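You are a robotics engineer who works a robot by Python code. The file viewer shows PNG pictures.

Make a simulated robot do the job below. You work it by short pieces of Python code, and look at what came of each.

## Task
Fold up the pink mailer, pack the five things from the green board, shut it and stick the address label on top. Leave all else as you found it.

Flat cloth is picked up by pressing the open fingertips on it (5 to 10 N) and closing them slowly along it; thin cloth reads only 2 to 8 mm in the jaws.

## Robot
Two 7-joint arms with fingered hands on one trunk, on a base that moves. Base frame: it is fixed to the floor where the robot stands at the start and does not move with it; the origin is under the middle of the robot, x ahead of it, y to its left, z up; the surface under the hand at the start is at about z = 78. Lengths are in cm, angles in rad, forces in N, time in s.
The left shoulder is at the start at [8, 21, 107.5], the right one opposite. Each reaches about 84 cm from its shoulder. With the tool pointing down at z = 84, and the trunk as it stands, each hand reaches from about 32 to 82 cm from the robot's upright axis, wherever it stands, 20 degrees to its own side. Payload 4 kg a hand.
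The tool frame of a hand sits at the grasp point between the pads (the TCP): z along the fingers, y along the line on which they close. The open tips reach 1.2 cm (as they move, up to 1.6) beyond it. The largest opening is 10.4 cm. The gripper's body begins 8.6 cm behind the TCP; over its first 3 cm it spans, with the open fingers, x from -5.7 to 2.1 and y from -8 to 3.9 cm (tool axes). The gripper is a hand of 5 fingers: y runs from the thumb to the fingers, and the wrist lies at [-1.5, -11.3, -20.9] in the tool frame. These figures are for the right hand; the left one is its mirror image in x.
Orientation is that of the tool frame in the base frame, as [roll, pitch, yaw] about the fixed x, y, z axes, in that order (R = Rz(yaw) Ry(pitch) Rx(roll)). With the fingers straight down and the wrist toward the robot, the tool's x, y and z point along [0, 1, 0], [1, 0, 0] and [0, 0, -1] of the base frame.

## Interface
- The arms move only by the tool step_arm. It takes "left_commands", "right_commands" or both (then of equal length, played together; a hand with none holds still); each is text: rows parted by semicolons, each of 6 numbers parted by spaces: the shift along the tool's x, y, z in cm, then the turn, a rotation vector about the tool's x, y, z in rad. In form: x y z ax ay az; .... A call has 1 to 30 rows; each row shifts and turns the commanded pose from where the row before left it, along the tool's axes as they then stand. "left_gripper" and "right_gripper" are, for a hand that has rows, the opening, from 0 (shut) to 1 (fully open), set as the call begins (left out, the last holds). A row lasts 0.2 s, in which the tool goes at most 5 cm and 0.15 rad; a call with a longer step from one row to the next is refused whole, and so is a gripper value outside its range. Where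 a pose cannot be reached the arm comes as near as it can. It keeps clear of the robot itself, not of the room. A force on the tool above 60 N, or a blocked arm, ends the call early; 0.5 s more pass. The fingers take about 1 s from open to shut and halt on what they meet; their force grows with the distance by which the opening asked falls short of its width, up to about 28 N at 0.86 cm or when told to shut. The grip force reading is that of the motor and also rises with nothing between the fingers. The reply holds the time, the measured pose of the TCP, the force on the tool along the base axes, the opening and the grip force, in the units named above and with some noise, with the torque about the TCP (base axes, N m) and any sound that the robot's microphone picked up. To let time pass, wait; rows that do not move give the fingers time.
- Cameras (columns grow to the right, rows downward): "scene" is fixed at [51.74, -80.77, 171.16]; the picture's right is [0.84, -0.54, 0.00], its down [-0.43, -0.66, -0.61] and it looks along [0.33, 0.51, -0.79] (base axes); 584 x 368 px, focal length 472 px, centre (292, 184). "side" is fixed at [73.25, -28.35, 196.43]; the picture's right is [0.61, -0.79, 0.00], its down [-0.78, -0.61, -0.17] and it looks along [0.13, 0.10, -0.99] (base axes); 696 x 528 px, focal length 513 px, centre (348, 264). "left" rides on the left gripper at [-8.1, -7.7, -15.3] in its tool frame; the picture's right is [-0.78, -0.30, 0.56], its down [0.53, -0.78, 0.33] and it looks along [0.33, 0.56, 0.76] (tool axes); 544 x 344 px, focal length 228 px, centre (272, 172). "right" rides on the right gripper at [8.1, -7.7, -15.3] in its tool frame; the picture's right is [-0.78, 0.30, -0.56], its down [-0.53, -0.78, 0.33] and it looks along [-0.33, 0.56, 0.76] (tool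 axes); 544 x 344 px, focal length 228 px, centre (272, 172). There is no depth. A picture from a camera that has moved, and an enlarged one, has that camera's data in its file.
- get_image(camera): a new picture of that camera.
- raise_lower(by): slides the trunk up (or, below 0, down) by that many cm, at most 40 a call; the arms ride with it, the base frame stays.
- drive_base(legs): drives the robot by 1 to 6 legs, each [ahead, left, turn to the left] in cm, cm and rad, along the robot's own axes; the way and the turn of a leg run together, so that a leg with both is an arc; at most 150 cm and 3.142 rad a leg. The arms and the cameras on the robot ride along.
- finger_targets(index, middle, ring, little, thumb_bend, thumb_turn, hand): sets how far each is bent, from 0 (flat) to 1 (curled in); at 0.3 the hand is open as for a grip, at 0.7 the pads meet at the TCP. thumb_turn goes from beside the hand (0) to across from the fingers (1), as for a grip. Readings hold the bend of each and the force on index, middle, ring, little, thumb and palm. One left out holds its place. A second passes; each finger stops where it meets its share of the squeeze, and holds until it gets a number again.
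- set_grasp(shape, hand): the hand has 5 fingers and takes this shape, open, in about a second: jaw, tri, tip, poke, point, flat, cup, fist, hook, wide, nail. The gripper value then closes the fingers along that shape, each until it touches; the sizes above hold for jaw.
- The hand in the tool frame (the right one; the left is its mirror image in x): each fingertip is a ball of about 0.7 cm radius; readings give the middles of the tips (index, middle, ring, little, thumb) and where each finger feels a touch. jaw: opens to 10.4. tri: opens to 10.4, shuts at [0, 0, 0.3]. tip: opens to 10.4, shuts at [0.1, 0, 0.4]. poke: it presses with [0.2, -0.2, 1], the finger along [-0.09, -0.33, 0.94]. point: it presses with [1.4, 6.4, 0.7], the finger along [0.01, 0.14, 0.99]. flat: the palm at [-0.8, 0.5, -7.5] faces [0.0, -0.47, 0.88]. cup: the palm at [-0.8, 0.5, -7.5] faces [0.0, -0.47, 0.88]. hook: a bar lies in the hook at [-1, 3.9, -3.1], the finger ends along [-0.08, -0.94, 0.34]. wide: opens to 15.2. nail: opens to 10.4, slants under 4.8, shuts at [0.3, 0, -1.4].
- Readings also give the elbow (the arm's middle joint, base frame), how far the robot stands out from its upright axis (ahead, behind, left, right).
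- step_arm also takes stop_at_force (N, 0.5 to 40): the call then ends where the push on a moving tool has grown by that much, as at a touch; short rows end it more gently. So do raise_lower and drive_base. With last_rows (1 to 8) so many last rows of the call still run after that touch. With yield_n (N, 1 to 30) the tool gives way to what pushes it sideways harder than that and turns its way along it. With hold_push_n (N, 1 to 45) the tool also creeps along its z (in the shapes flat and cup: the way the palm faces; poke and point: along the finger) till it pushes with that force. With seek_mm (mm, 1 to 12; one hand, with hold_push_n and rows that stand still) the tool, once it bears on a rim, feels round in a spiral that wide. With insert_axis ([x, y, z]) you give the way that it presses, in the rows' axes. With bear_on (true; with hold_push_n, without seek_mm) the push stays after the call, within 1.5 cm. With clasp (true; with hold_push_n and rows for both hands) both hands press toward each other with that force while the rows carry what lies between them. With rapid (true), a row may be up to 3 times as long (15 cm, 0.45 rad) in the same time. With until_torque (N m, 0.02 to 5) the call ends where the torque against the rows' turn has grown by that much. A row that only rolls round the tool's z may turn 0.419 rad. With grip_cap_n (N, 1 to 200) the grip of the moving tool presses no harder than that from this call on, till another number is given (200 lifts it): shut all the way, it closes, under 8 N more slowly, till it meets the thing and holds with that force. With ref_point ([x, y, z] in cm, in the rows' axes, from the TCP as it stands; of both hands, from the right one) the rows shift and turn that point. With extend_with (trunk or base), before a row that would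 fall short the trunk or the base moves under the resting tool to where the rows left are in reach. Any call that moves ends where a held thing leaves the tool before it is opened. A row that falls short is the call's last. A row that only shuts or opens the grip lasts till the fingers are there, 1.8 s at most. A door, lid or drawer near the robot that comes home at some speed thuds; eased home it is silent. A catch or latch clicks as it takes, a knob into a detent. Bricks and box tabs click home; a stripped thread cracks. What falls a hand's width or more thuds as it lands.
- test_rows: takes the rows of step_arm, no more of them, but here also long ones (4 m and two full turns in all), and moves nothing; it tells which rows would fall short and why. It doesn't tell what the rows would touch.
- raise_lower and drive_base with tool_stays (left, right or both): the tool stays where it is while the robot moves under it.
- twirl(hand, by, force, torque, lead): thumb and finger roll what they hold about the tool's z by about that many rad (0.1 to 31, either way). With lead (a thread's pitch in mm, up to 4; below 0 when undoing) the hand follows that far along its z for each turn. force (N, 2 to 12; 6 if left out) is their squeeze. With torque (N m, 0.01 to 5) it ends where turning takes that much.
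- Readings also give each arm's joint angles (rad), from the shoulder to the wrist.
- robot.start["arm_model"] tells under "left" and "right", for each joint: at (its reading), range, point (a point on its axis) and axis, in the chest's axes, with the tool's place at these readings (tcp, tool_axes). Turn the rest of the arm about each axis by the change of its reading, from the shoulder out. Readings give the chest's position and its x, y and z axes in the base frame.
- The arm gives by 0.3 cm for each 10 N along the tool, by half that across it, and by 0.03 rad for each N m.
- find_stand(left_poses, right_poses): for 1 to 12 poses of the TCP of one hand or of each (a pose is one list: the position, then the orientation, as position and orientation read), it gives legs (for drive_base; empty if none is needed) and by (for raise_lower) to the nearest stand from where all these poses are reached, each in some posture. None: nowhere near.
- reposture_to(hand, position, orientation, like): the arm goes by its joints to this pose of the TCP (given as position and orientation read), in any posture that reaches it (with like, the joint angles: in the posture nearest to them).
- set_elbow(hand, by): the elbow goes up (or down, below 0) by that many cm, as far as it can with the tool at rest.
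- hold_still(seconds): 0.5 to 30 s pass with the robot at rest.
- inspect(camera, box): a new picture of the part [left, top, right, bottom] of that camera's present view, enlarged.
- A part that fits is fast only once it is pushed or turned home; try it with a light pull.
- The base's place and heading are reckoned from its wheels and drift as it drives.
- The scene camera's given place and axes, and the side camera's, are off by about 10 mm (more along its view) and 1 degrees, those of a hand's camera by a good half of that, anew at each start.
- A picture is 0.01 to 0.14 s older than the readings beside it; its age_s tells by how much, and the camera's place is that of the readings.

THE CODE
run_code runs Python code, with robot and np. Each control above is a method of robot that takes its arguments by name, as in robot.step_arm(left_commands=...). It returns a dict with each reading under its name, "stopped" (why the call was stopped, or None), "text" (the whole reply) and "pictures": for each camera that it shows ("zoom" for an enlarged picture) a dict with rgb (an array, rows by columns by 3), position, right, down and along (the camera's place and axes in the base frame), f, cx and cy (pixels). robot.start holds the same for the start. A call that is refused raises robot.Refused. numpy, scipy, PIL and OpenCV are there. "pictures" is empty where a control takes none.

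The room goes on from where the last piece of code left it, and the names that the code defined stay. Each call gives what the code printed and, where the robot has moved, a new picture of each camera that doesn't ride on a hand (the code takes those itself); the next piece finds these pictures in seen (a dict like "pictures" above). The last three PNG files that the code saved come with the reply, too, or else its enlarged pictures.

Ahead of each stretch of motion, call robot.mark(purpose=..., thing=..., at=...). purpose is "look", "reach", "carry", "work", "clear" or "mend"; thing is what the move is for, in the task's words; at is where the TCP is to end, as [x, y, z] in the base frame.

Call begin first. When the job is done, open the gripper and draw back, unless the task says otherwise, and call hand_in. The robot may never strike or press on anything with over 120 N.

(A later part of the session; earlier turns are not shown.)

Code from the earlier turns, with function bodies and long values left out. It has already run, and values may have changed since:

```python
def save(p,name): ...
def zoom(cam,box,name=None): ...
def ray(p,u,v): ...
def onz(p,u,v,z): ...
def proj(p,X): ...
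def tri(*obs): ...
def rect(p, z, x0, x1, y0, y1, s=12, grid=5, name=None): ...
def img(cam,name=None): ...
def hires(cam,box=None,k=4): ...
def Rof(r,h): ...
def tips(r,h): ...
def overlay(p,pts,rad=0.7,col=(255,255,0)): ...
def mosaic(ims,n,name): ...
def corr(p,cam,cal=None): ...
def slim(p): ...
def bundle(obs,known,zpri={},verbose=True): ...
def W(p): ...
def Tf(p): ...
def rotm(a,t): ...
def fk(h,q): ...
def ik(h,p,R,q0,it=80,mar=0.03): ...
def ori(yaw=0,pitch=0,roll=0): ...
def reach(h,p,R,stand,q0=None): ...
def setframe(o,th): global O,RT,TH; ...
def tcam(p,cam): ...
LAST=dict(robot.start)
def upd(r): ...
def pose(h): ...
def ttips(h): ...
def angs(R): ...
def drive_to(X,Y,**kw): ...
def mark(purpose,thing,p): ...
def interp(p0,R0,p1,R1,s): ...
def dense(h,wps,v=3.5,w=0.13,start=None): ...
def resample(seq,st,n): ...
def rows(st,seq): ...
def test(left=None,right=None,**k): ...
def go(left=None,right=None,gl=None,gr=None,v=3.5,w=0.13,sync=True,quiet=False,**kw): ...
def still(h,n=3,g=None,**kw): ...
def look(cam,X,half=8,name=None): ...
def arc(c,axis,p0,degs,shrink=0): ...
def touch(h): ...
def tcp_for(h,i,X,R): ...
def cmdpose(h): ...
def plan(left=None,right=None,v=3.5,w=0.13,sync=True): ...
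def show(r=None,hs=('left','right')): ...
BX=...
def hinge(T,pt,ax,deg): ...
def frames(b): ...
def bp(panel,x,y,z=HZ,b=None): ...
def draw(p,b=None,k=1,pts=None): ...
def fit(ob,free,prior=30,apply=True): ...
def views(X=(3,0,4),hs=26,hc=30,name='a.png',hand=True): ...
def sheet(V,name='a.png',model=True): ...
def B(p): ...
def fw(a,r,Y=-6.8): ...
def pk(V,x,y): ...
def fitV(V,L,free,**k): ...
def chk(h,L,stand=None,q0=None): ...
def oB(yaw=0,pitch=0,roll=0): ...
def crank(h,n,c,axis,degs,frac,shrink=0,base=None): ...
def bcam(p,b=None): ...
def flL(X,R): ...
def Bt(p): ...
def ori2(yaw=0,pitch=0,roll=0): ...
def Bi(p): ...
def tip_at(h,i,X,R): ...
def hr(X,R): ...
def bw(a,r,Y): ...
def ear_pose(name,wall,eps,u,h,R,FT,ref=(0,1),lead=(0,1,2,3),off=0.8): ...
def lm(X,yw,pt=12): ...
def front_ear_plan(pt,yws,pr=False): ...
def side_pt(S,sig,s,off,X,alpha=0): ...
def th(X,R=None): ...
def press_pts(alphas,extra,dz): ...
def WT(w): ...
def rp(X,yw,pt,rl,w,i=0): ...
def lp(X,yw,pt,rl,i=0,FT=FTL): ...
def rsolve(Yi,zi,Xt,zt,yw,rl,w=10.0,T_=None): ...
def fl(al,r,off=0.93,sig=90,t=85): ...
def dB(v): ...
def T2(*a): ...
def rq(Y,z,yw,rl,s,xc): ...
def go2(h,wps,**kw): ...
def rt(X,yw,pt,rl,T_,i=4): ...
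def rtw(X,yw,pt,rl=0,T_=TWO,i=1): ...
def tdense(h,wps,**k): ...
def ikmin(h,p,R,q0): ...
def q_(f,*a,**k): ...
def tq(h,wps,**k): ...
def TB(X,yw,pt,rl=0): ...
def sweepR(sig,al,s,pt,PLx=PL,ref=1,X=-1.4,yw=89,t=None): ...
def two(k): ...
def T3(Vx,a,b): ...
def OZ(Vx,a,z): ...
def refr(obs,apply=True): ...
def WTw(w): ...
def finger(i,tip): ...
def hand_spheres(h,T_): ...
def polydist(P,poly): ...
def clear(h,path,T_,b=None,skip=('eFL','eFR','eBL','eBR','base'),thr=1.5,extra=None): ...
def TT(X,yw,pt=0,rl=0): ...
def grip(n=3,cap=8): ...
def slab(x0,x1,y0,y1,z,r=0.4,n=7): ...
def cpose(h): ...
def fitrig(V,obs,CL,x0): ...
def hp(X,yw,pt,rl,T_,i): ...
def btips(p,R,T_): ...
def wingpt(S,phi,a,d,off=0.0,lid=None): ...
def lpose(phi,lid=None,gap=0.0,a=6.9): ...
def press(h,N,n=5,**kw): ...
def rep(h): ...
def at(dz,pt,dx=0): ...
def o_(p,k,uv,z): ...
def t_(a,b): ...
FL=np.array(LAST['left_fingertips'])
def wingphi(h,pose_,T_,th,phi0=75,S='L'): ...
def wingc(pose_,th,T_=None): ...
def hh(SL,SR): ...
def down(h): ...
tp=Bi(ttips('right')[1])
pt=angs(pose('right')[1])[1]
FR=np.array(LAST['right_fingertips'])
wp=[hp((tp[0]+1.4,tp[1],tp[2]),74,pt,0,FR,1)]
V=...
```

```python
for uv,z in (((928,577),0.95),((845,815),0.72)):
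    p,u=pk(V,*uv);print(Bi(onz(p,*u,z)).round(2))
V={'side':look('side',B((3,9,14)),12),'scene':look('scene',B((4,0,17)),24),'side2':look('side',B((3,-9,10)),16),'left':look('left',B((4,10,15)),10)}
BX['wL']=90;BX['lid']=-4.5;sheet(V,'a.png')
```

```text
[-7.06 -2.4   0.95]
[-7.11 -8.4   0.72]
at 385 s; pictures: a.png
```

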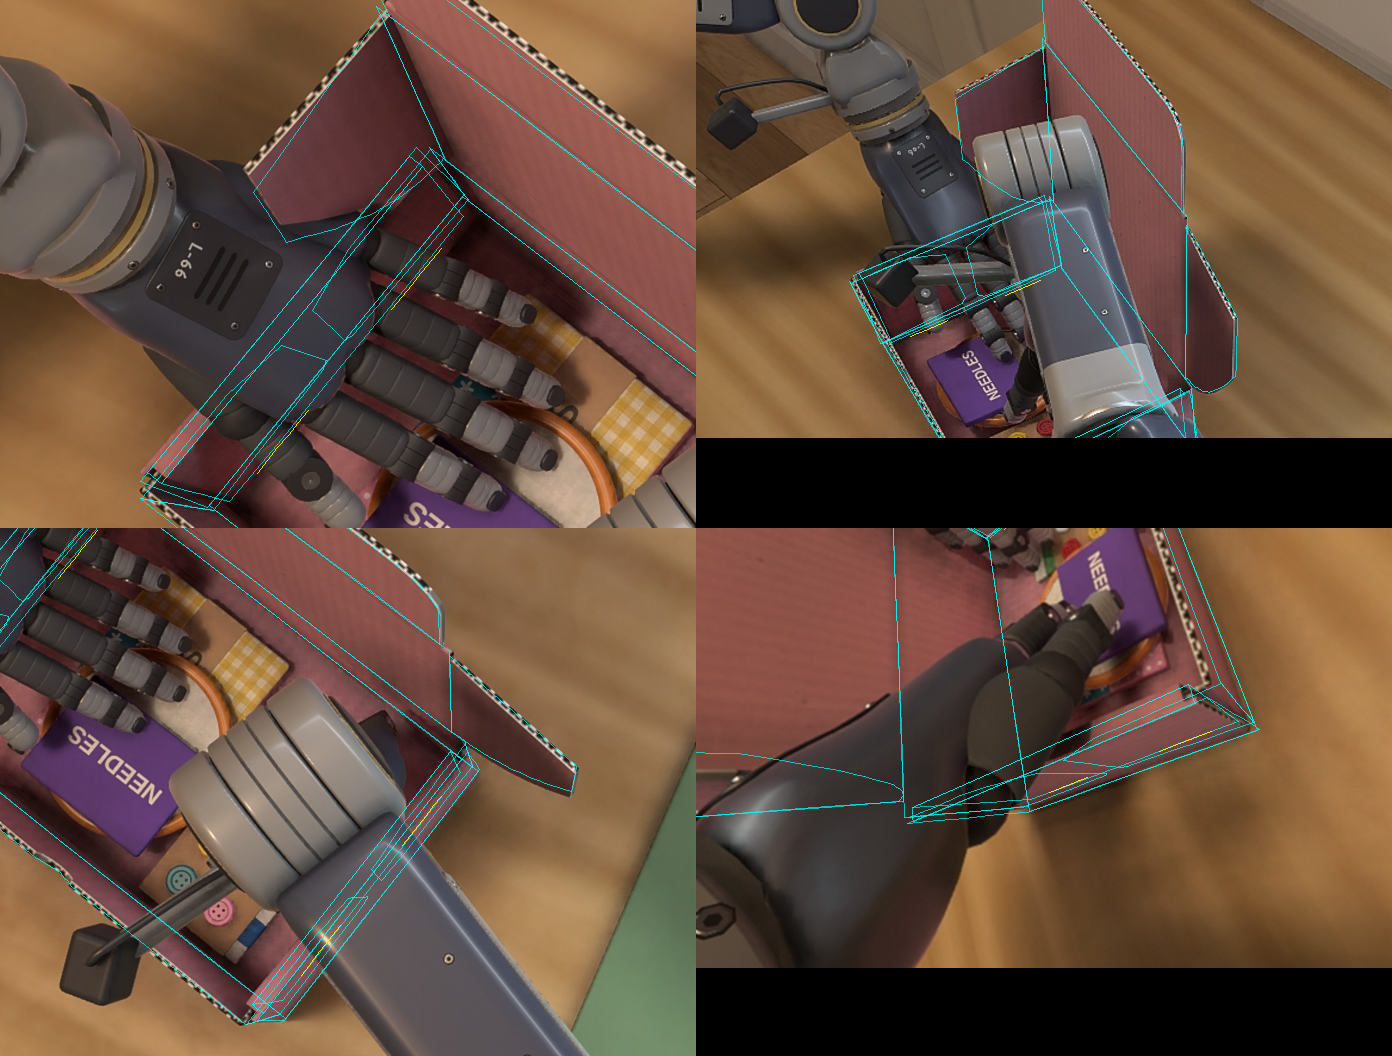

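```python
FR=np.array(LAST['right_fingertips']);print(FR)
YR=48
def rpose(phi,d,a,lid,gap=0.0,pt=26,yw=None):
    X,b=wingpt('R',phi,a,d,0.9+gap,lid);R=ori2(BX['yaw']+(YR if yw is None else yw),pt,0);return X-R@FR[4],R,b
LR=[(0,5.7,7.0,-4.5),(15,5.8,7.0,1),(30,5.7,7.0,4),(50,5.0,7.3,4),(70,4.1,8.2,4),(93,3.4,9.3,4)]
for l in LR:
    p,R,b=rpose(*l);print(l,btips(p,R,FR)[[0,4]].round(1).tolist(),clear('right',[(p,R)],FR,b=b,thr=1.2))
p0,R0,_=rpose(*LR[0],gap=0.7)
pre=[(*hp((1.8,-5.6,9.5),72,-32,0,FR,1),2.2),hp((3.0,-13,12.5),62,-8,0,FR,1),hp((8.5,-21.5,14.5),52,16,0,FR,1),(p0+dB((0.2,-3.2,0)),R0),(p0,R0,1.6)]
print(clear('right',dense('right',pre,v=1,w=0.05),FR,thr=2));print(tq('right',pre+[rpose(*l)[:2] for l in LR]))
chk('right',[(str(l),*rpose(*l)[:2]) for l in (LR[0],LR[-1])])
```

```text
[[ 1.26  9.78 -2.53]
 [-1.09 10.71 -1.94]
 [-3.33  9.7  -2.28]
 [-5.48  7.63 -3.55]
 [ 4.15  5.73 -4.74]]
(0, 5.7, 7.0, -4.5) [[15.2, -15.0, 14.5], [9.9, -16.4, 14.7]] {'wR': (-0.5, 'thumb', 0)}
(15, 5.8, 7.0, 1) [[13.0, -15.1, 14.7], [7.7, -16.6, 14.9]] {'wR': (-0.2, 'thumb', 0)}
(30, 5.7, 7.0, 4) [[11.2, -14.6, 14.6], [5.9, -16.1, 14.9]] {'wR': (-0.0, 'thumb', 0)}
(50, 5.0, 7.3, 4) [[10.0, -13.2, 14.9], [4.7, -14.7, 15.1]] {'wR': (-0.0, 'thumb', 0)}
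(70, 4.1, 8.2, 4) [[9.7, -11.5, 15.8], [4.4, -13.0, 16.0]] {'lid': (0.9, 'index3', 0), 'wR': (-0.0, 'thumb', 0)}
(93, 3.4, 9.3, 4) [[9.7, -10.0, 16.9], [4.5, -11.5, 17.1]] {'lid': (-0.1, 'index2', 0), 'wR': (-0.1, 'index2', 0)}
{'back': (0.9, 'little3', 0), 'lid': (1.2, 'little3', 0), 'tR': (1.6, 'little2', 0), 'uR': (1.6, 'little2', 0), 'wR': (0.2, 'thumb', 38)}
(25, 'every row is in reach')
right (0, 5.7, 7.0, -4.5) err 0.0 margin 0.79 elb [-36. -45.  11.] wr [ -8. -44.  22.] [ 1.08  0.3  -1.04  1.74  0.9  -0.97 -0.69]
right (93, 3.4, 9.3, 4) err 0.0 margin 0.61 elb [-38. -39.  10.] wr [-12. -38.  24.] [ 0.79  0.08 -0.81  1.96  0.64 -1.06 -0.59]
at 385 s; pictures: scene, side
```

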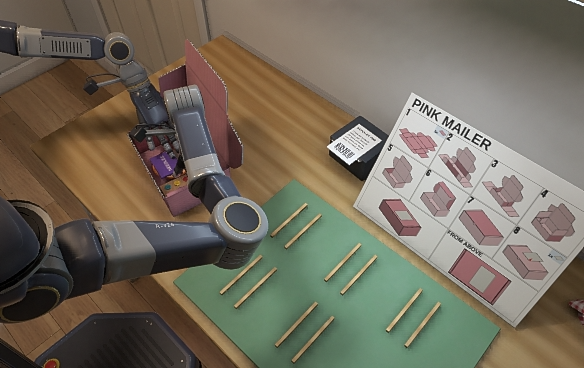

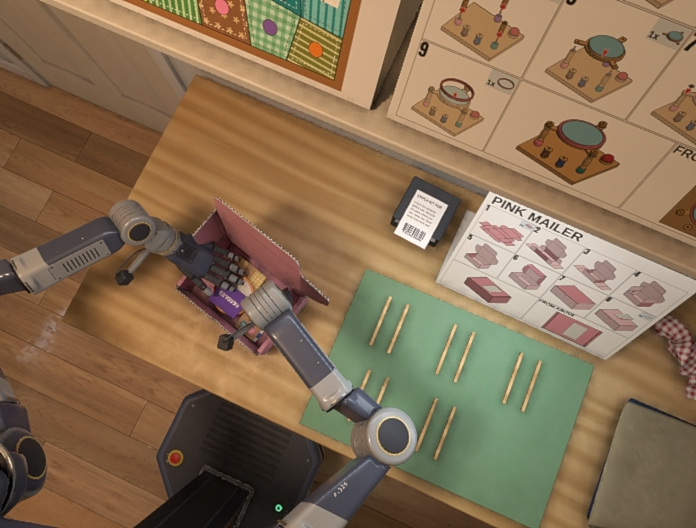

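```python
p0,R0,_=rpose(*LR[0],gap=1.2)
pre=pre[:3]+[(p0+dB((0.1,-3.2,0)),R0),(p0,R0,1.6)]
mark('reach','pink mailer (right wing)',p0)
r=go2('right',pre,v=2.8,w=0.12);rep('right')
if not r.get('stopped') and sum(LAST['right_finger forces'])<1:
    mark('work','pink mailer (fold the right wing)',rpose(*LR[-1])[0])
    r=go2('right',[rpose(*l)[:2] for l in LR[1:4]],v=0.9);rep('right');print(LAST['right_fingertips'])
V={'side':look('side',B((4,0,12)),22),'scene':look('scene',B((4,-3,16)),24),'left':tcam(img('left'),'left'),'right':tcam(img('right'),'right')}
BX['wR']=50;BX['lid']=4;BX['wL']=100;sheet(V,'a.png');show(None,['left'])
```

```text
right t=389.9 [  8.46 -32.16   7.9 ] ypr [34.3 25.5 -0.3] F [-0.5 -0.3  0.3] w 0.0 ff [0.0, 0.1, 0.0, 0.1, 0.1, 0.0] elb [-34. -54.  15.] touch None
   box F [ 0.64 -0.43  4.01] touch [] tips [[16.5, -15.1, 14.4], [18.8, -16.0, 14.2], [19.8, -18.2, 14.2], [19.8, -21.4, 14.4], [11.2, -16.5, 14.6]]
right t=392.4 [  2.66 -28.94   8.37] ypr [35.  25.9  0.1] F [ 2.3 -1.6  0.1] w 0.0 ff [0.1, 0.0, 0.0, 0.1, 2.3, 0.1] elb [-39. -50.  13.] touch [(4, array([  2.73, -22.84,  15.48]))]
   box F [ 0.64 -0.43  4.01] touch [(4, [4.5, -13.9, 15.5])] tips [[10.0, -13.3, 14.9], [12.3, -14.1, 14.7], [13.4, -16.3, 14.6], [13.4, -19.5, 14.9], [4.8, -14.8, 15.0]]
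[[1.26, 9.78, -2.53], [-1.04, 10.53, -1.97], [-3.33, 9.7, -2.28], [-5.48, 7.63, -3.55], [4.08, 5.6, -4.63]]
left t=392.4 [3.14 4.43 2.43] ypr [-91.9 -10.7   0.8] F [-2.7  2.2 13.7] w 9.61 ff [5.1, 10.5, 0.0, 0.1, 0.0, 2.8] elb [-20.  28.  33.] touch [(0, array([ 1.55, -5.49,  2.7 ])), (1, array([ 3.82, -6.45,  1.94]))]
at 392 s; pictures: scene, side, a.png
```

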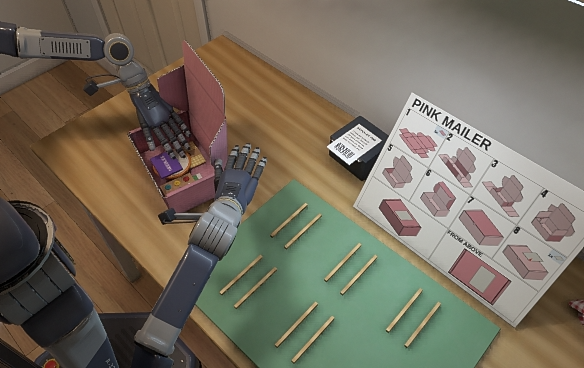

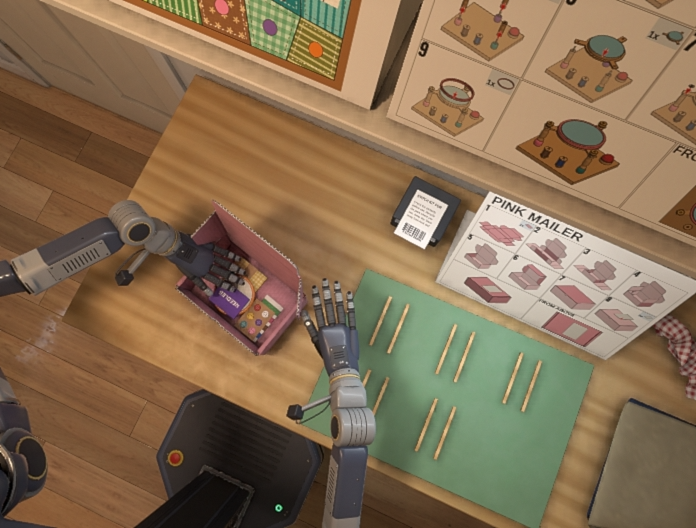

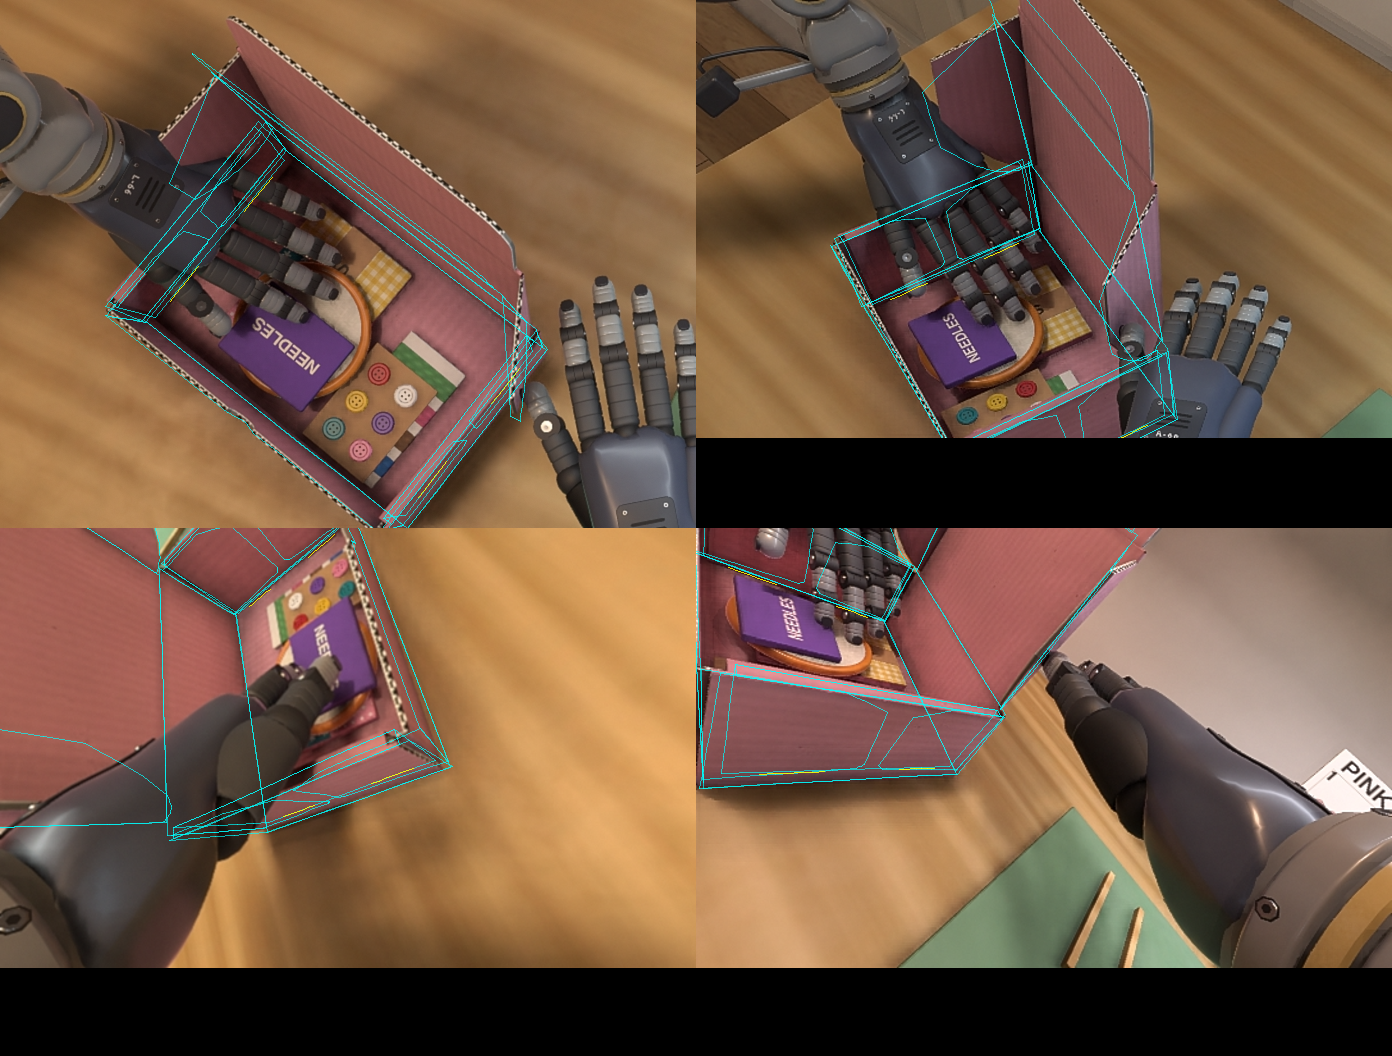

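```python
def pivot(h,i,dyaw=0,dpt=0,dp=(0,0,0),base=None):
    P,R=cmdpose(h) if base is None else base;T_=np.array(LAST[h+'_fingertips'])[i];t=P+R@T_;a=angs(R)
    R2=ori2(a[0]+dyaw,a[1]+dpt,a[2]);return t+np.array(dp)-R2@T_,R2
FL=np.array(LAST['left_fingertips'])
for dy,dp in((0,0),(0,-6),(0,-8),(-4,-6)):
    ps_=pivot('left',1,dy,dp,base=pose('left'));print(dy,dp,[(th,wingc(ps_,th),wingphi('left',ps_,FL,th)[2]) for th in(94,85,75,65,58)])
wp=[pivot('left',1,0,-8,(0,0,0.05))]
mark('work','pink mailer (turn the left wing in)',wp[0][0])
r=go(left=wp,v=0.5,w=0.035);rep('left');show(None,['right'])
V={'side':look('side',B((4,4,12)),18),'scene':look('scene',B((4,0,16)),24),'left':tcam(img('left'),'left'),'right':tcam(img('right'),'right')}
BX['wR']=52;BX['lid']=0;BX['wL']=115;sheet(V,'a.png')
```

```text
0 0 [(94, (101, 'palm', 3.5), 2.3), (85, (105, 'palm', 4.4), 2.3), (75, (114, 'little1', 2.9), 2.2), (65, (126, 'little1', 3.0), 1.5), (58, (131, 'little1', 2.3), 1.0)]
0 -6 [(94, (114, 'palm', 4.5), 2.1), (85, (121, 'little1', 2.7), 2.1), (75, (132, 'little1', 2.8), 1.8), (65, (138, 'little1', 3.5), 0.7), (58, (150, 'palm', 1.4), -0.1)]
0 -8 [(94, (118, 'palm', 4.7), 2.0), (85, (126, 'little1', 3.1), 2.0), (75, (136, 'little1', 3.0), 1.6), (65, (142, 'little1', 3.5), 0.4), (58, (170, 'palm', -0.0), -0.4)]
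-4 -6 [(94, (121, 'little1', 1.6), 1.7), (85, (130, 'little1', 3.0), 1.7), (75, (140, 'little1', 2.8), 1.2), (65, (148, 'palm', 1.6), 0.1), (58, (170, 'palm', -0.0), -0.6)]
left t=393.7 [3.   4.08 3.93] ypr [-91.5 -18.5   0.8] F [-3.3  0.9 15.5] w 9.61 ff [6.1, 11.3, 0.0, 0.0, 0.1, 3.0] elb [-18.  27.  36.] touch [(0, array([ 1.53, -5.58,  2.7 ])), (1, array([ 3.61, -6.51,  1.86]))]
   box F [-1.88  1.74  8.48] touch [(0, [-0.6, 2.7, 2.7]), (1, [1.7, 2.3, 1.9])] tips [[-0.6, 2.6, 3.1], [1.8, 2.4, 2.2], [3.9, 3.2, 3.1], [5.6, 5.3, 5.1], [-3.9, 4.9, 6.5]]
right t=393.7 [  2.62 -28.95   8.4 ] ypr [34.8 26.   0.1] F [ 1.4 -1.5  0.4] w 0.0 ff [0.0, 0.1, 0.0, 0.0, 1.8, 0.0] elb [-39. -50.  13.] touch [(4, array([  2.81, -22.9 ,  15.5 ]))]
at 394 s; pictures: scene, side, a.png
```

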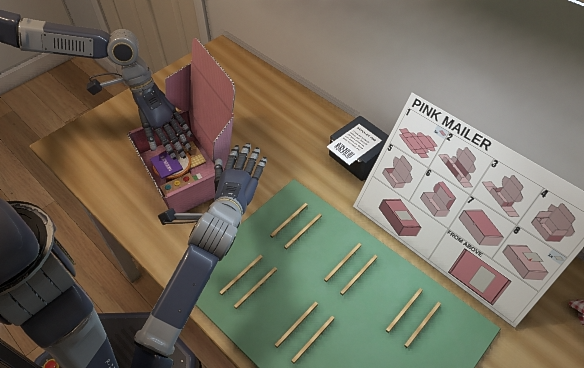

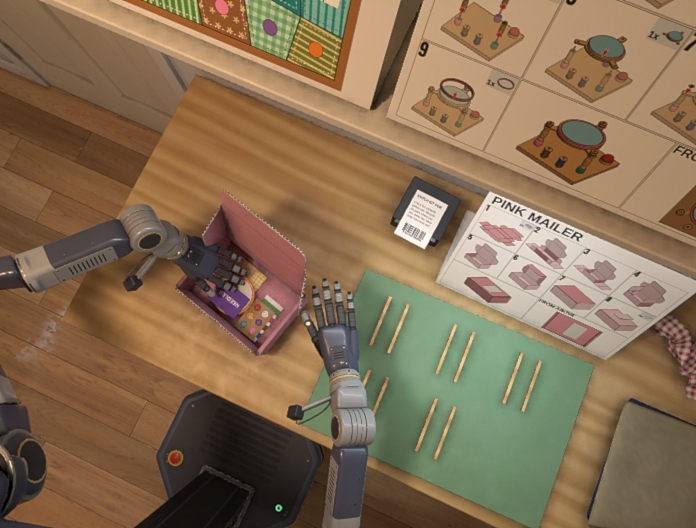

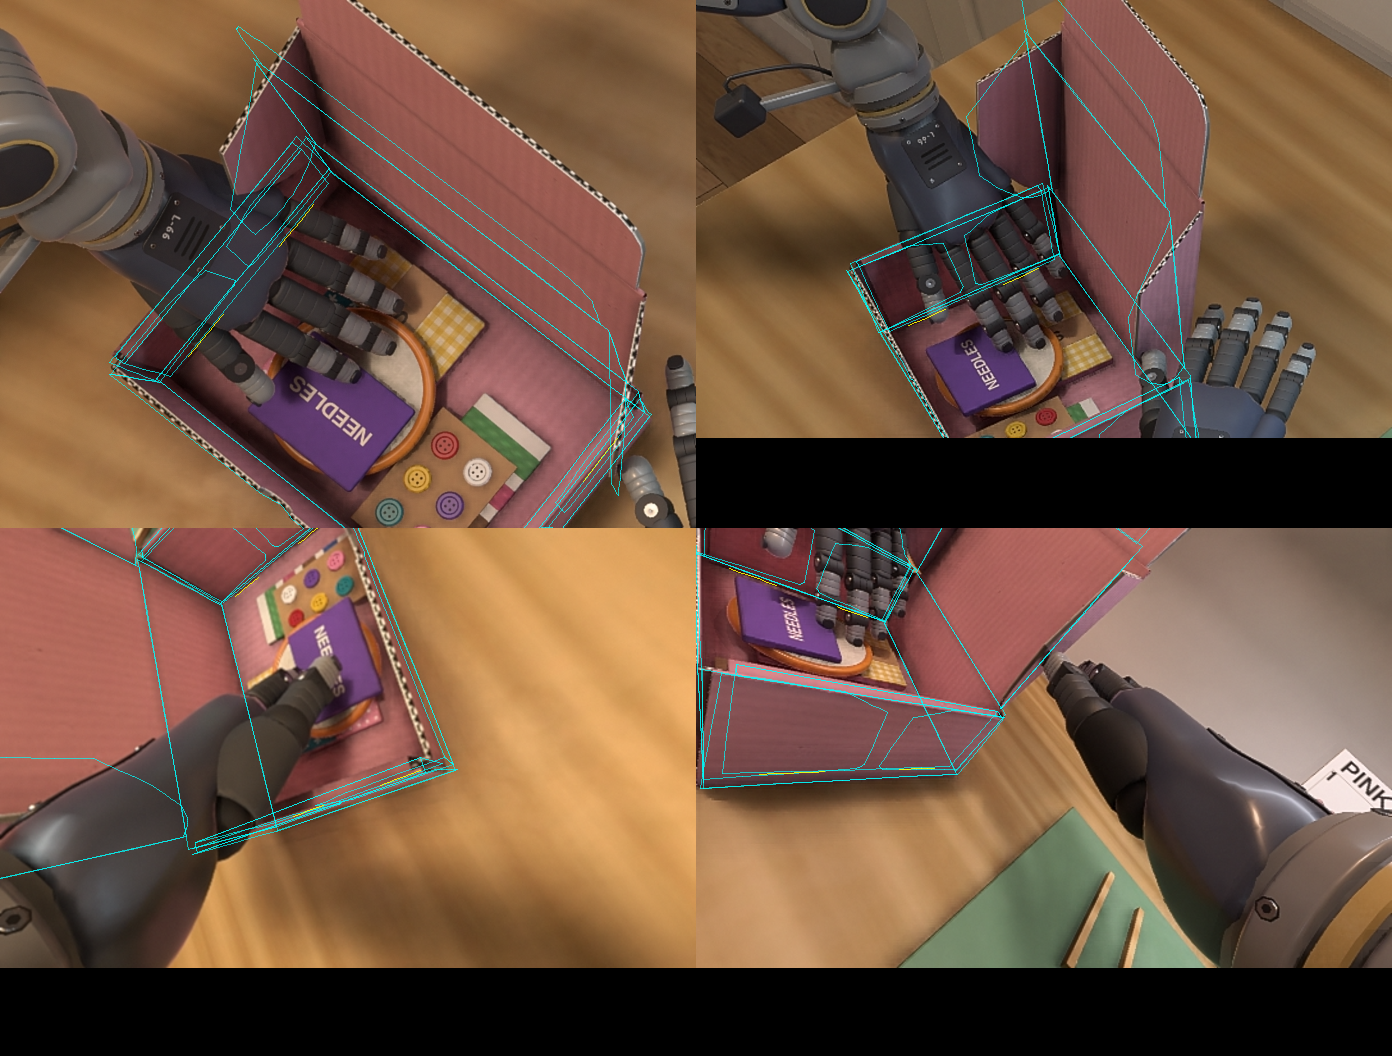

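```python
fitV(V,[(222,150,'wL',27.3,17.52),(300,24,'wL',29.7,10.75),(977,82,'wL',27.3,17.52),(1060,33,'wL',29.7,10.75),(1140,293,'wR',27.3,-17.52),(1201,207,'wR',29.7,-10.75),(617,452,'wR',27.3,-17.52),(643,296,'wR',29.7,-10.75)],['lid','wL','wR'])
V={'side':look('side',B((4,10,13)),7),'scene':look('scene',B((4,10,13)),8),'right':look('right',B((4,9,12)),9),'left':look('left',B((4,10,15)),10)}
sheet(V,'a.png')
```

```text
{'lid': -10.18, 'wL': 99.3, 'wR': 61.07} res(mm) [3.2 3.8 1.3 1.7 2.9 3.  4.4 1.8]
at 394 s; pictures: a.png
```

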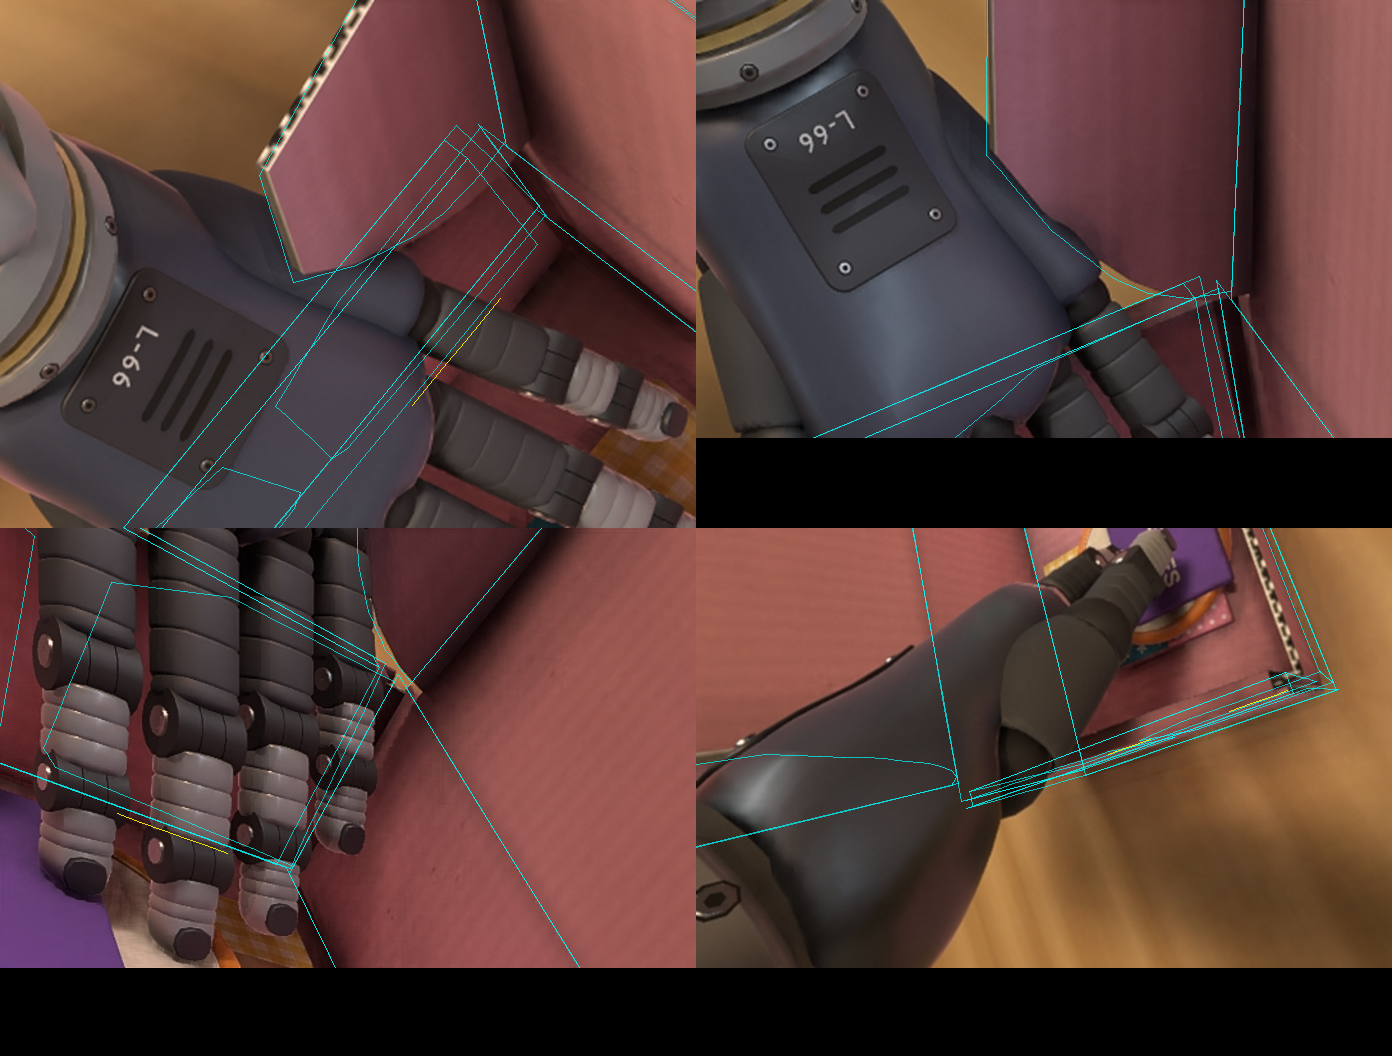

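```python
FR=np.array(LAST['right_fingertips'])
L2=[(76,4.2,8.2,-10),(93,3.45,9.3,-9.5)]
for l in L2:
    p,R,b=rpose(*l);print(l,btips(p,R,FR)[[0,4]].round(1).tolist(),clear('right',[(p,R)],FR,b=b,thr=1.2))
mark('work','pink mailer (right wing and lid)',rpose(93,3.3,9.3,5)[0])
r=go2('right',[rpose(*l)[:2] for l in L2],v=0.8);rep('right');show(None,['left'])
V={'side':look('side',B((4,0,12)),22),'scene':look('scene',B((4,-3,16)),24),'left':tcam(img('left'),'left'),'right':tcam(img('right'),'right')}
BX['wR']=93;BX['lid']=-9.5;sheet(V,'a.png')
```

```text
(76, 4.2, 8.2, -10) [[11.4, -11.1, 16.7], [6.2, -12.6, 16.7]] {'lid': (0.3, 'index3', 0), 'wR': (-0.0, 'thumb', 0)}
(93, 3.45, 9.3, -9.5) [[11.9, -9.9, 17.7], [6.7, -11.5, 17.7]] {'lid': (-0.2, 'index2', 0), 'wR': (-0.2, 'index2', 0)}
right t=395.6 [  5.47 -26.23  10.86] ypr [34.8 26.   0.1] F [-0.8 -4.9 -1.3] w 9.62 ff [2.9, 0.0, 0.0, 0.0, 2.0, 0.0] elb [-34. -51.  13.] touch [(0, array([  9.54, -21.5 ,  17.71])), (4, array([  5.48, -20.2 ,  17.89]))]
   box F [ 0.64 -0.43  4.01] touch [(0, [10.8, -11.0, 17.7]), (4, [6.6, -10.7, 17.9])] tips [[12.3, -10.3, 17.1], [14.4, -10.9, 17.3], [15.5, -13.1, 17.2], [15.5, -16.3, 17.4], [6.8, -11.5, 17.5]]
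left t=395.6 [3.11 4.21 4.09] ypr [-91.6 -18.4   1. ] F [-2.8  3.5 16.4] w 9.61 ff [2.4, 16.0, 0.0, 0.1, 0.0, 2.1] elb [-18.  27.  36.] touch [(0, array([ 1.52, -5.52,  2.78])), (1, array([ 3.86, -6.36,  2.07]))]
at 396 s; pictures: scene, side, a.png
```

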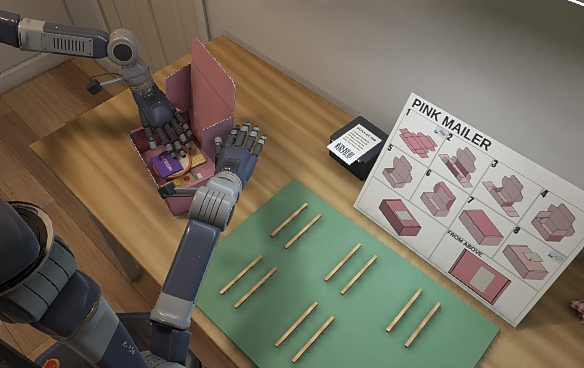

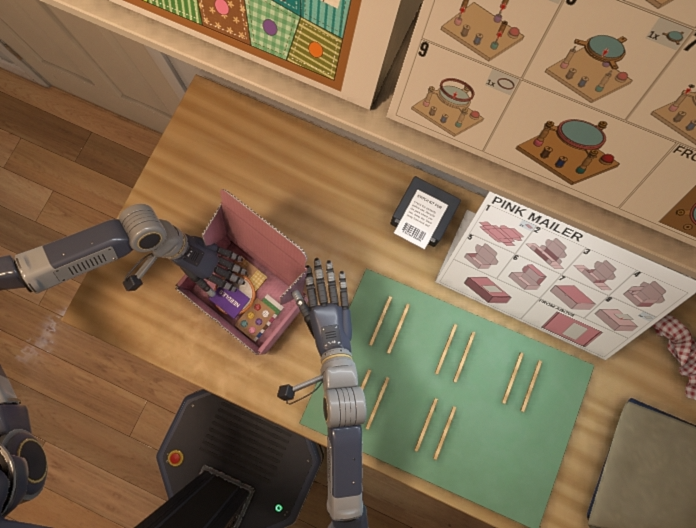

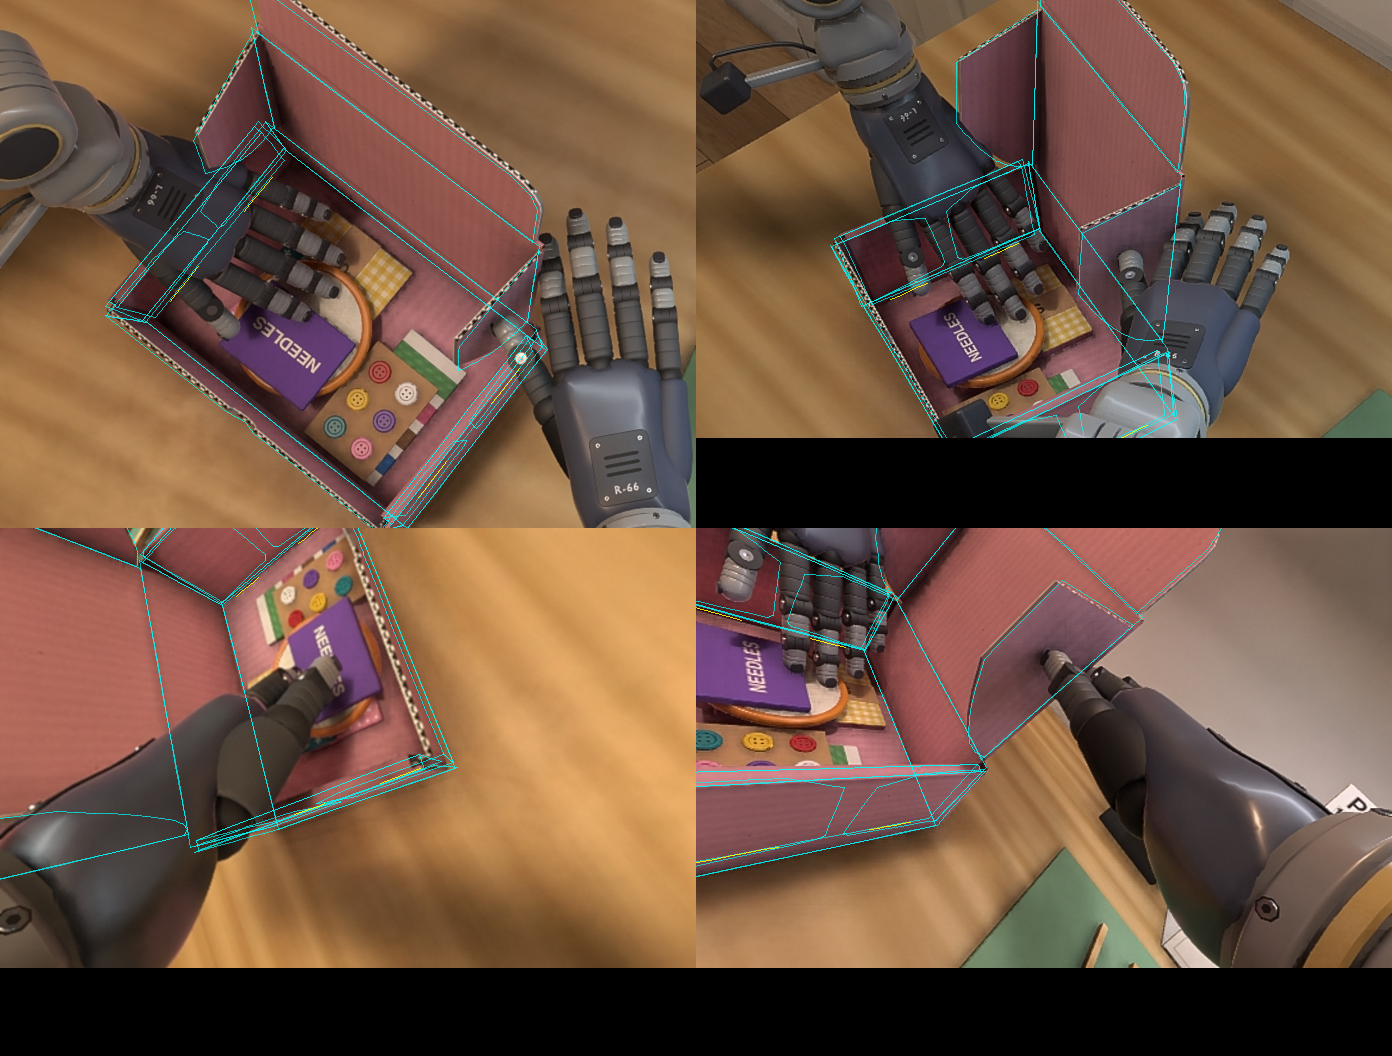

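```python
def relR(l0,l1):
    """right-hand move that carries the present grip from lid state l0 to l1"""
    P,R=cmdpose('right');return (P+rpose(*l1)[0]-rpose(*l0)[0],R)
l0=(93,3.45,9.3,-9.5)
r=go(right=[relR(l0,(93,3.4,9.3,-2)),relR(l0,(93,3.3,9.3,5))],left=[pivot('left',1,9,0)],v=0.4,w=0.03,stop_at_force=7);rep('right');rep('left')
V={'side':look('side',B((4,0,12)),22),'scene':look('scene',B((4,-3,16)),24),'left':tcam(img('left'),'left'),'right':tcam(img('right'),'right')}
BX['wR']=93;BX['lid']=5;BX['wL']=108;sheet(V,'a.png')
```

```text
left t=397.5 [1.24 4.12 3.9 ] ypr [-81.9 -18.9   1.1] F [-2.4  5.1 14.3] w 9.61 ff [10.2, 6.7, 0.0, 0.0, 0.0, 3.8] elb [-19.  28.  37.] touch [(0, array([ 1.47, -5.89,  2.78])), (1, array([ 3.79, -6.45,  2.03]))]
right t=397.5 [  3.36 -25.73  10.49] ypr [33.9 26.3  0.6] F [ 2.7 -4.9  1.6] w 0.04 ff [4.5, 0.0, 0.0, 0.1, 1.6, 0.0] elb [-37. -49.  11.] touch [(0, array([  7.67, -20.92,  17.81])), (4, array([  3.8 , -19.94,  17.7 ]))]
   box F [ 0.64 -0.43  4.01] touch [(0, [8.8, -10.9, 17.8]), (4, [4.9, -10.8, 17.7])] tips [[10.0, -10.2, 17.4], [12.4, -11.0, 16.9], [13.4, -13.2, 16.8], [13.4, -16.4, 17.0], [5.1, -11.7, 17.2]]
   box F [-1.88  1.74  8.48] touch [(0, [-0.6, 2.4, 2.8]), (1, [1.8, 2.4, 2.0])] tips [[-0.5, 2.5, 3.1], [1.8, 2.4, 2.4], [3.6, 3.8, 3.0], [4.9, 6.1, 5.1], [-4.3, 4.2, 6.4]]
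at 398 s; pictures: scene, side, a.png
```

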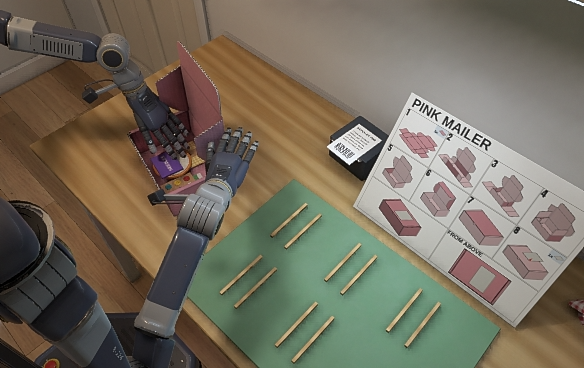

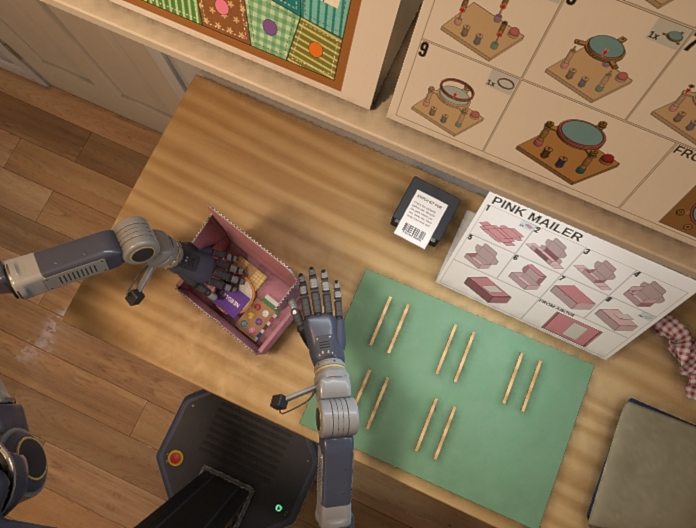

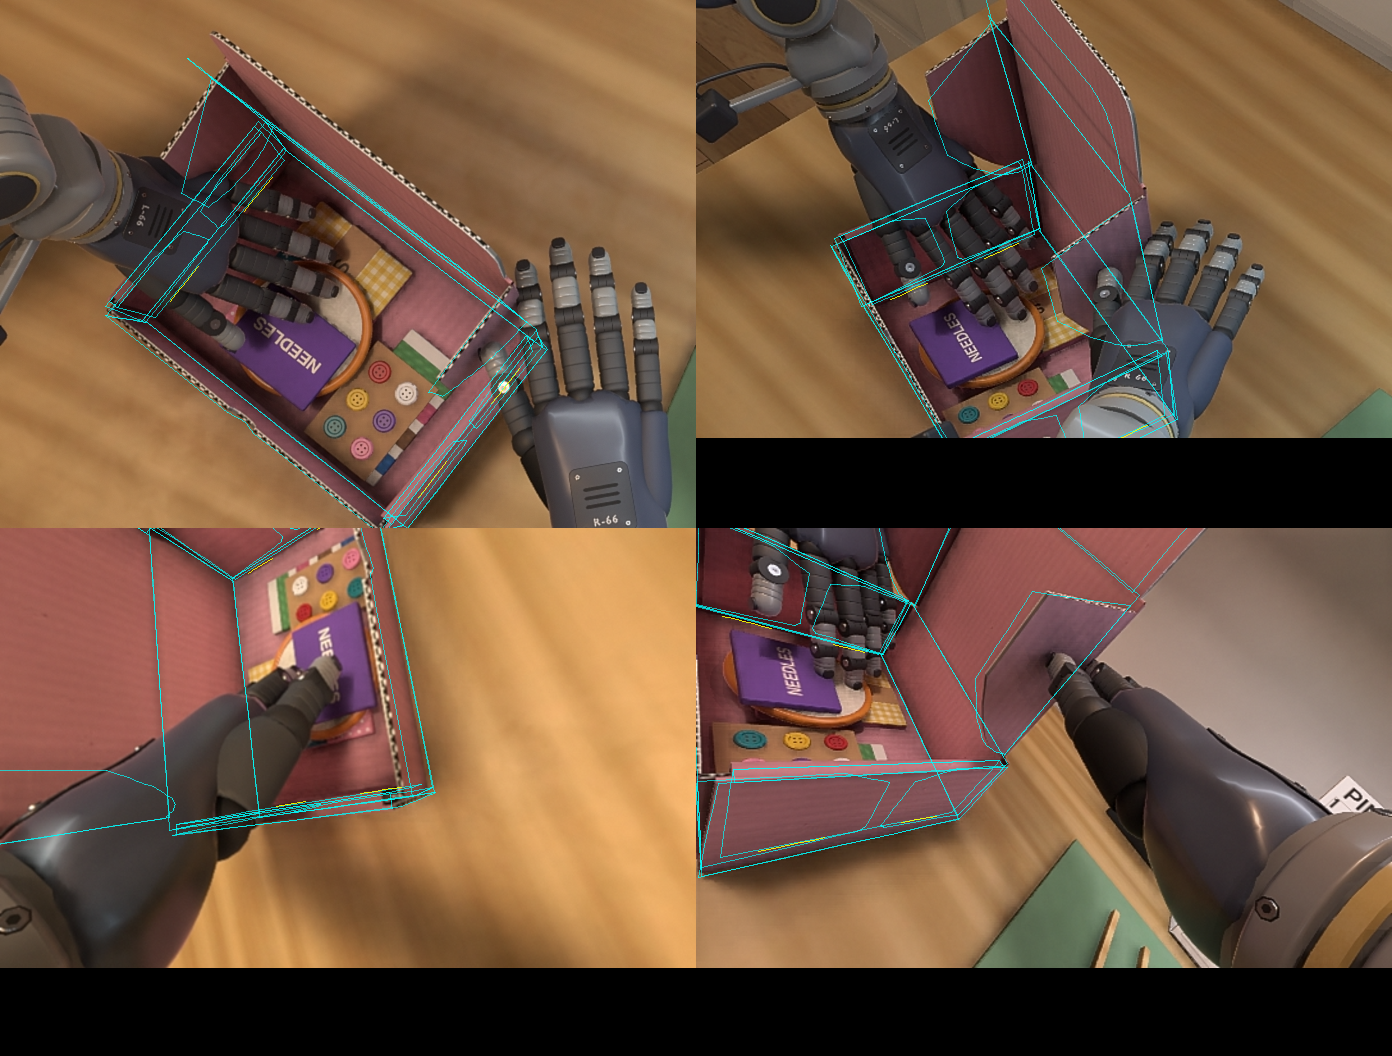

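```python
fitV(V,[(160,160,'wL',27.3,17.52),(230,62,'wL',29.7,10.75),(927,72,'wL',27.3,17.52),(1008,19,'wL',29.7,10.75),(1053,259,'wR',27.3,-17.52),(1143,194,'wR',29.7,-10.75),(438,378,'wR',27.3,-17.52),(511,286,'wR',29.7,-10.75),(108,312,'front',-15.35,11.55),(833,246,'front',-15.35,11.55),(700,877,'base',-7.7,-11.9,0),(958,817,'base',7.7,-11.9,0)],['lid','wL','wR','x','y','yaw'])
V={'side':look('side',B((3,10,13)),7),'scene':look('scene',B((3,10,13)),8),'right':look('right',B((4,9,11)),8),'r2':look('right',B((6,-11,9)),5)}
sheet(V,'a.png')
```

```text
{'lid': 0.6, 'wL': 89.17, 'wR': 92.72, 'x': 1.59, 'y': -8.36, 'yaw': -13.62} res(mm) [0.5 1.4 2.2 0.9 0.6 3.  1.  1.  0.8 2.2 0.4 3.5]
at 398 s; pictures: a.png
```

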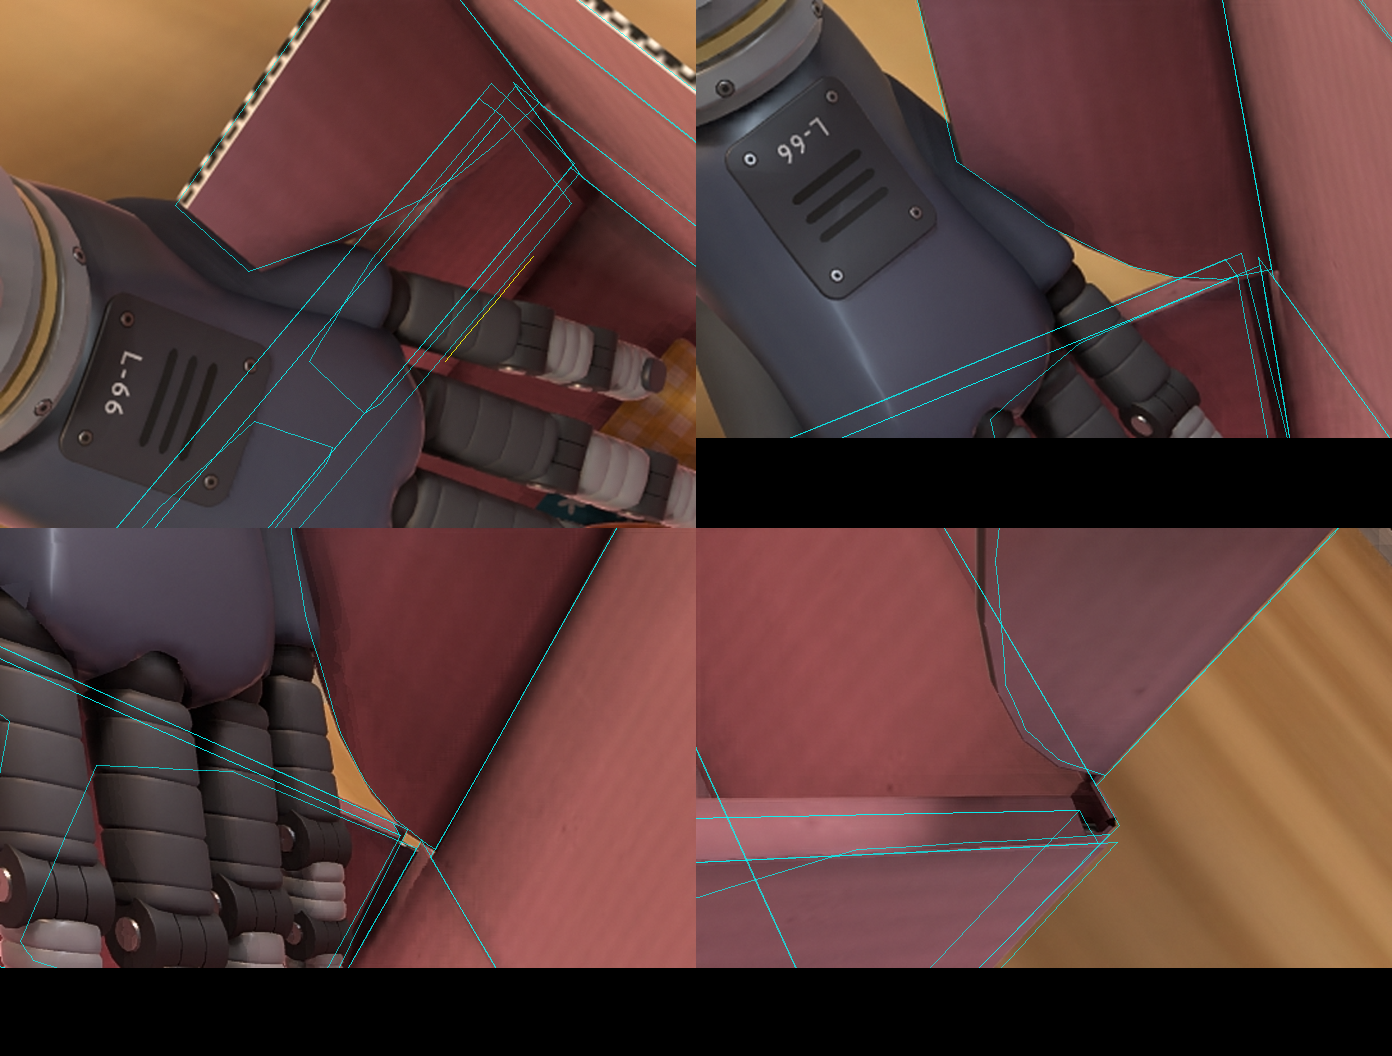

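```python
wp=[pivot('left',1,12,-1.5,(0,0,0.15))]
mark('work','pink mailer (hold from inside, clear of the left wing)',wp[0][0])
r=go(left=wp,v=0.5,w=0.05);rep('left');show(None,['right'])
V={'side':look('side',B((4,0,12)),22),'scene':look('scene',B((4,-3,16)),24),'s2':look('side',B((3,10,13)),7),'right':tcam(img('right'),'right')}
BX['lid']=4;sheet(V,'a.png')
```

```text
left t=399.5 [-0.87  3.27  4.23] ypr [-69.2 -20.7   2. ] F [-0.2  2.4 11.8] w 9.61 ff [6.2, 6.1, 0.0, 0.0, 0.0, 0.0] elb [-19.  28.  39.] touch [(0, array([ 1.32, -6.41,  2.72])), (1, array([ 3.93, -6.34,  1.93]))]
   box F [-1.9   1.71  8.48] touch [(0, [-0.7, 1.8, 2.7]), (1, [1.8, 2.5, 1.9])] tips [[-0.6, 1.8, 3.1], [1.7, 2.5, 2.4], [3.2, 4.2, 3.1], [4.0, 6.7, 5.2], [-4.6, 2.7, 6.4]]
right t=399.5 [  3.16 -25.69  10.56] ypr [34.4 26.5  0.6] F [-0.6 -6.4  1.1] w 9.6 ff [3.2, 0.0, 0.0, 0.1, 2.0, 0.0] elb [-37. -49.  12.] touch [(0, array([  7.2 , -20.87,  17.64])), (4, array([  3.35, -19.72,  17.71]))]
at 399 s; pictures: scene, side, a.png
```

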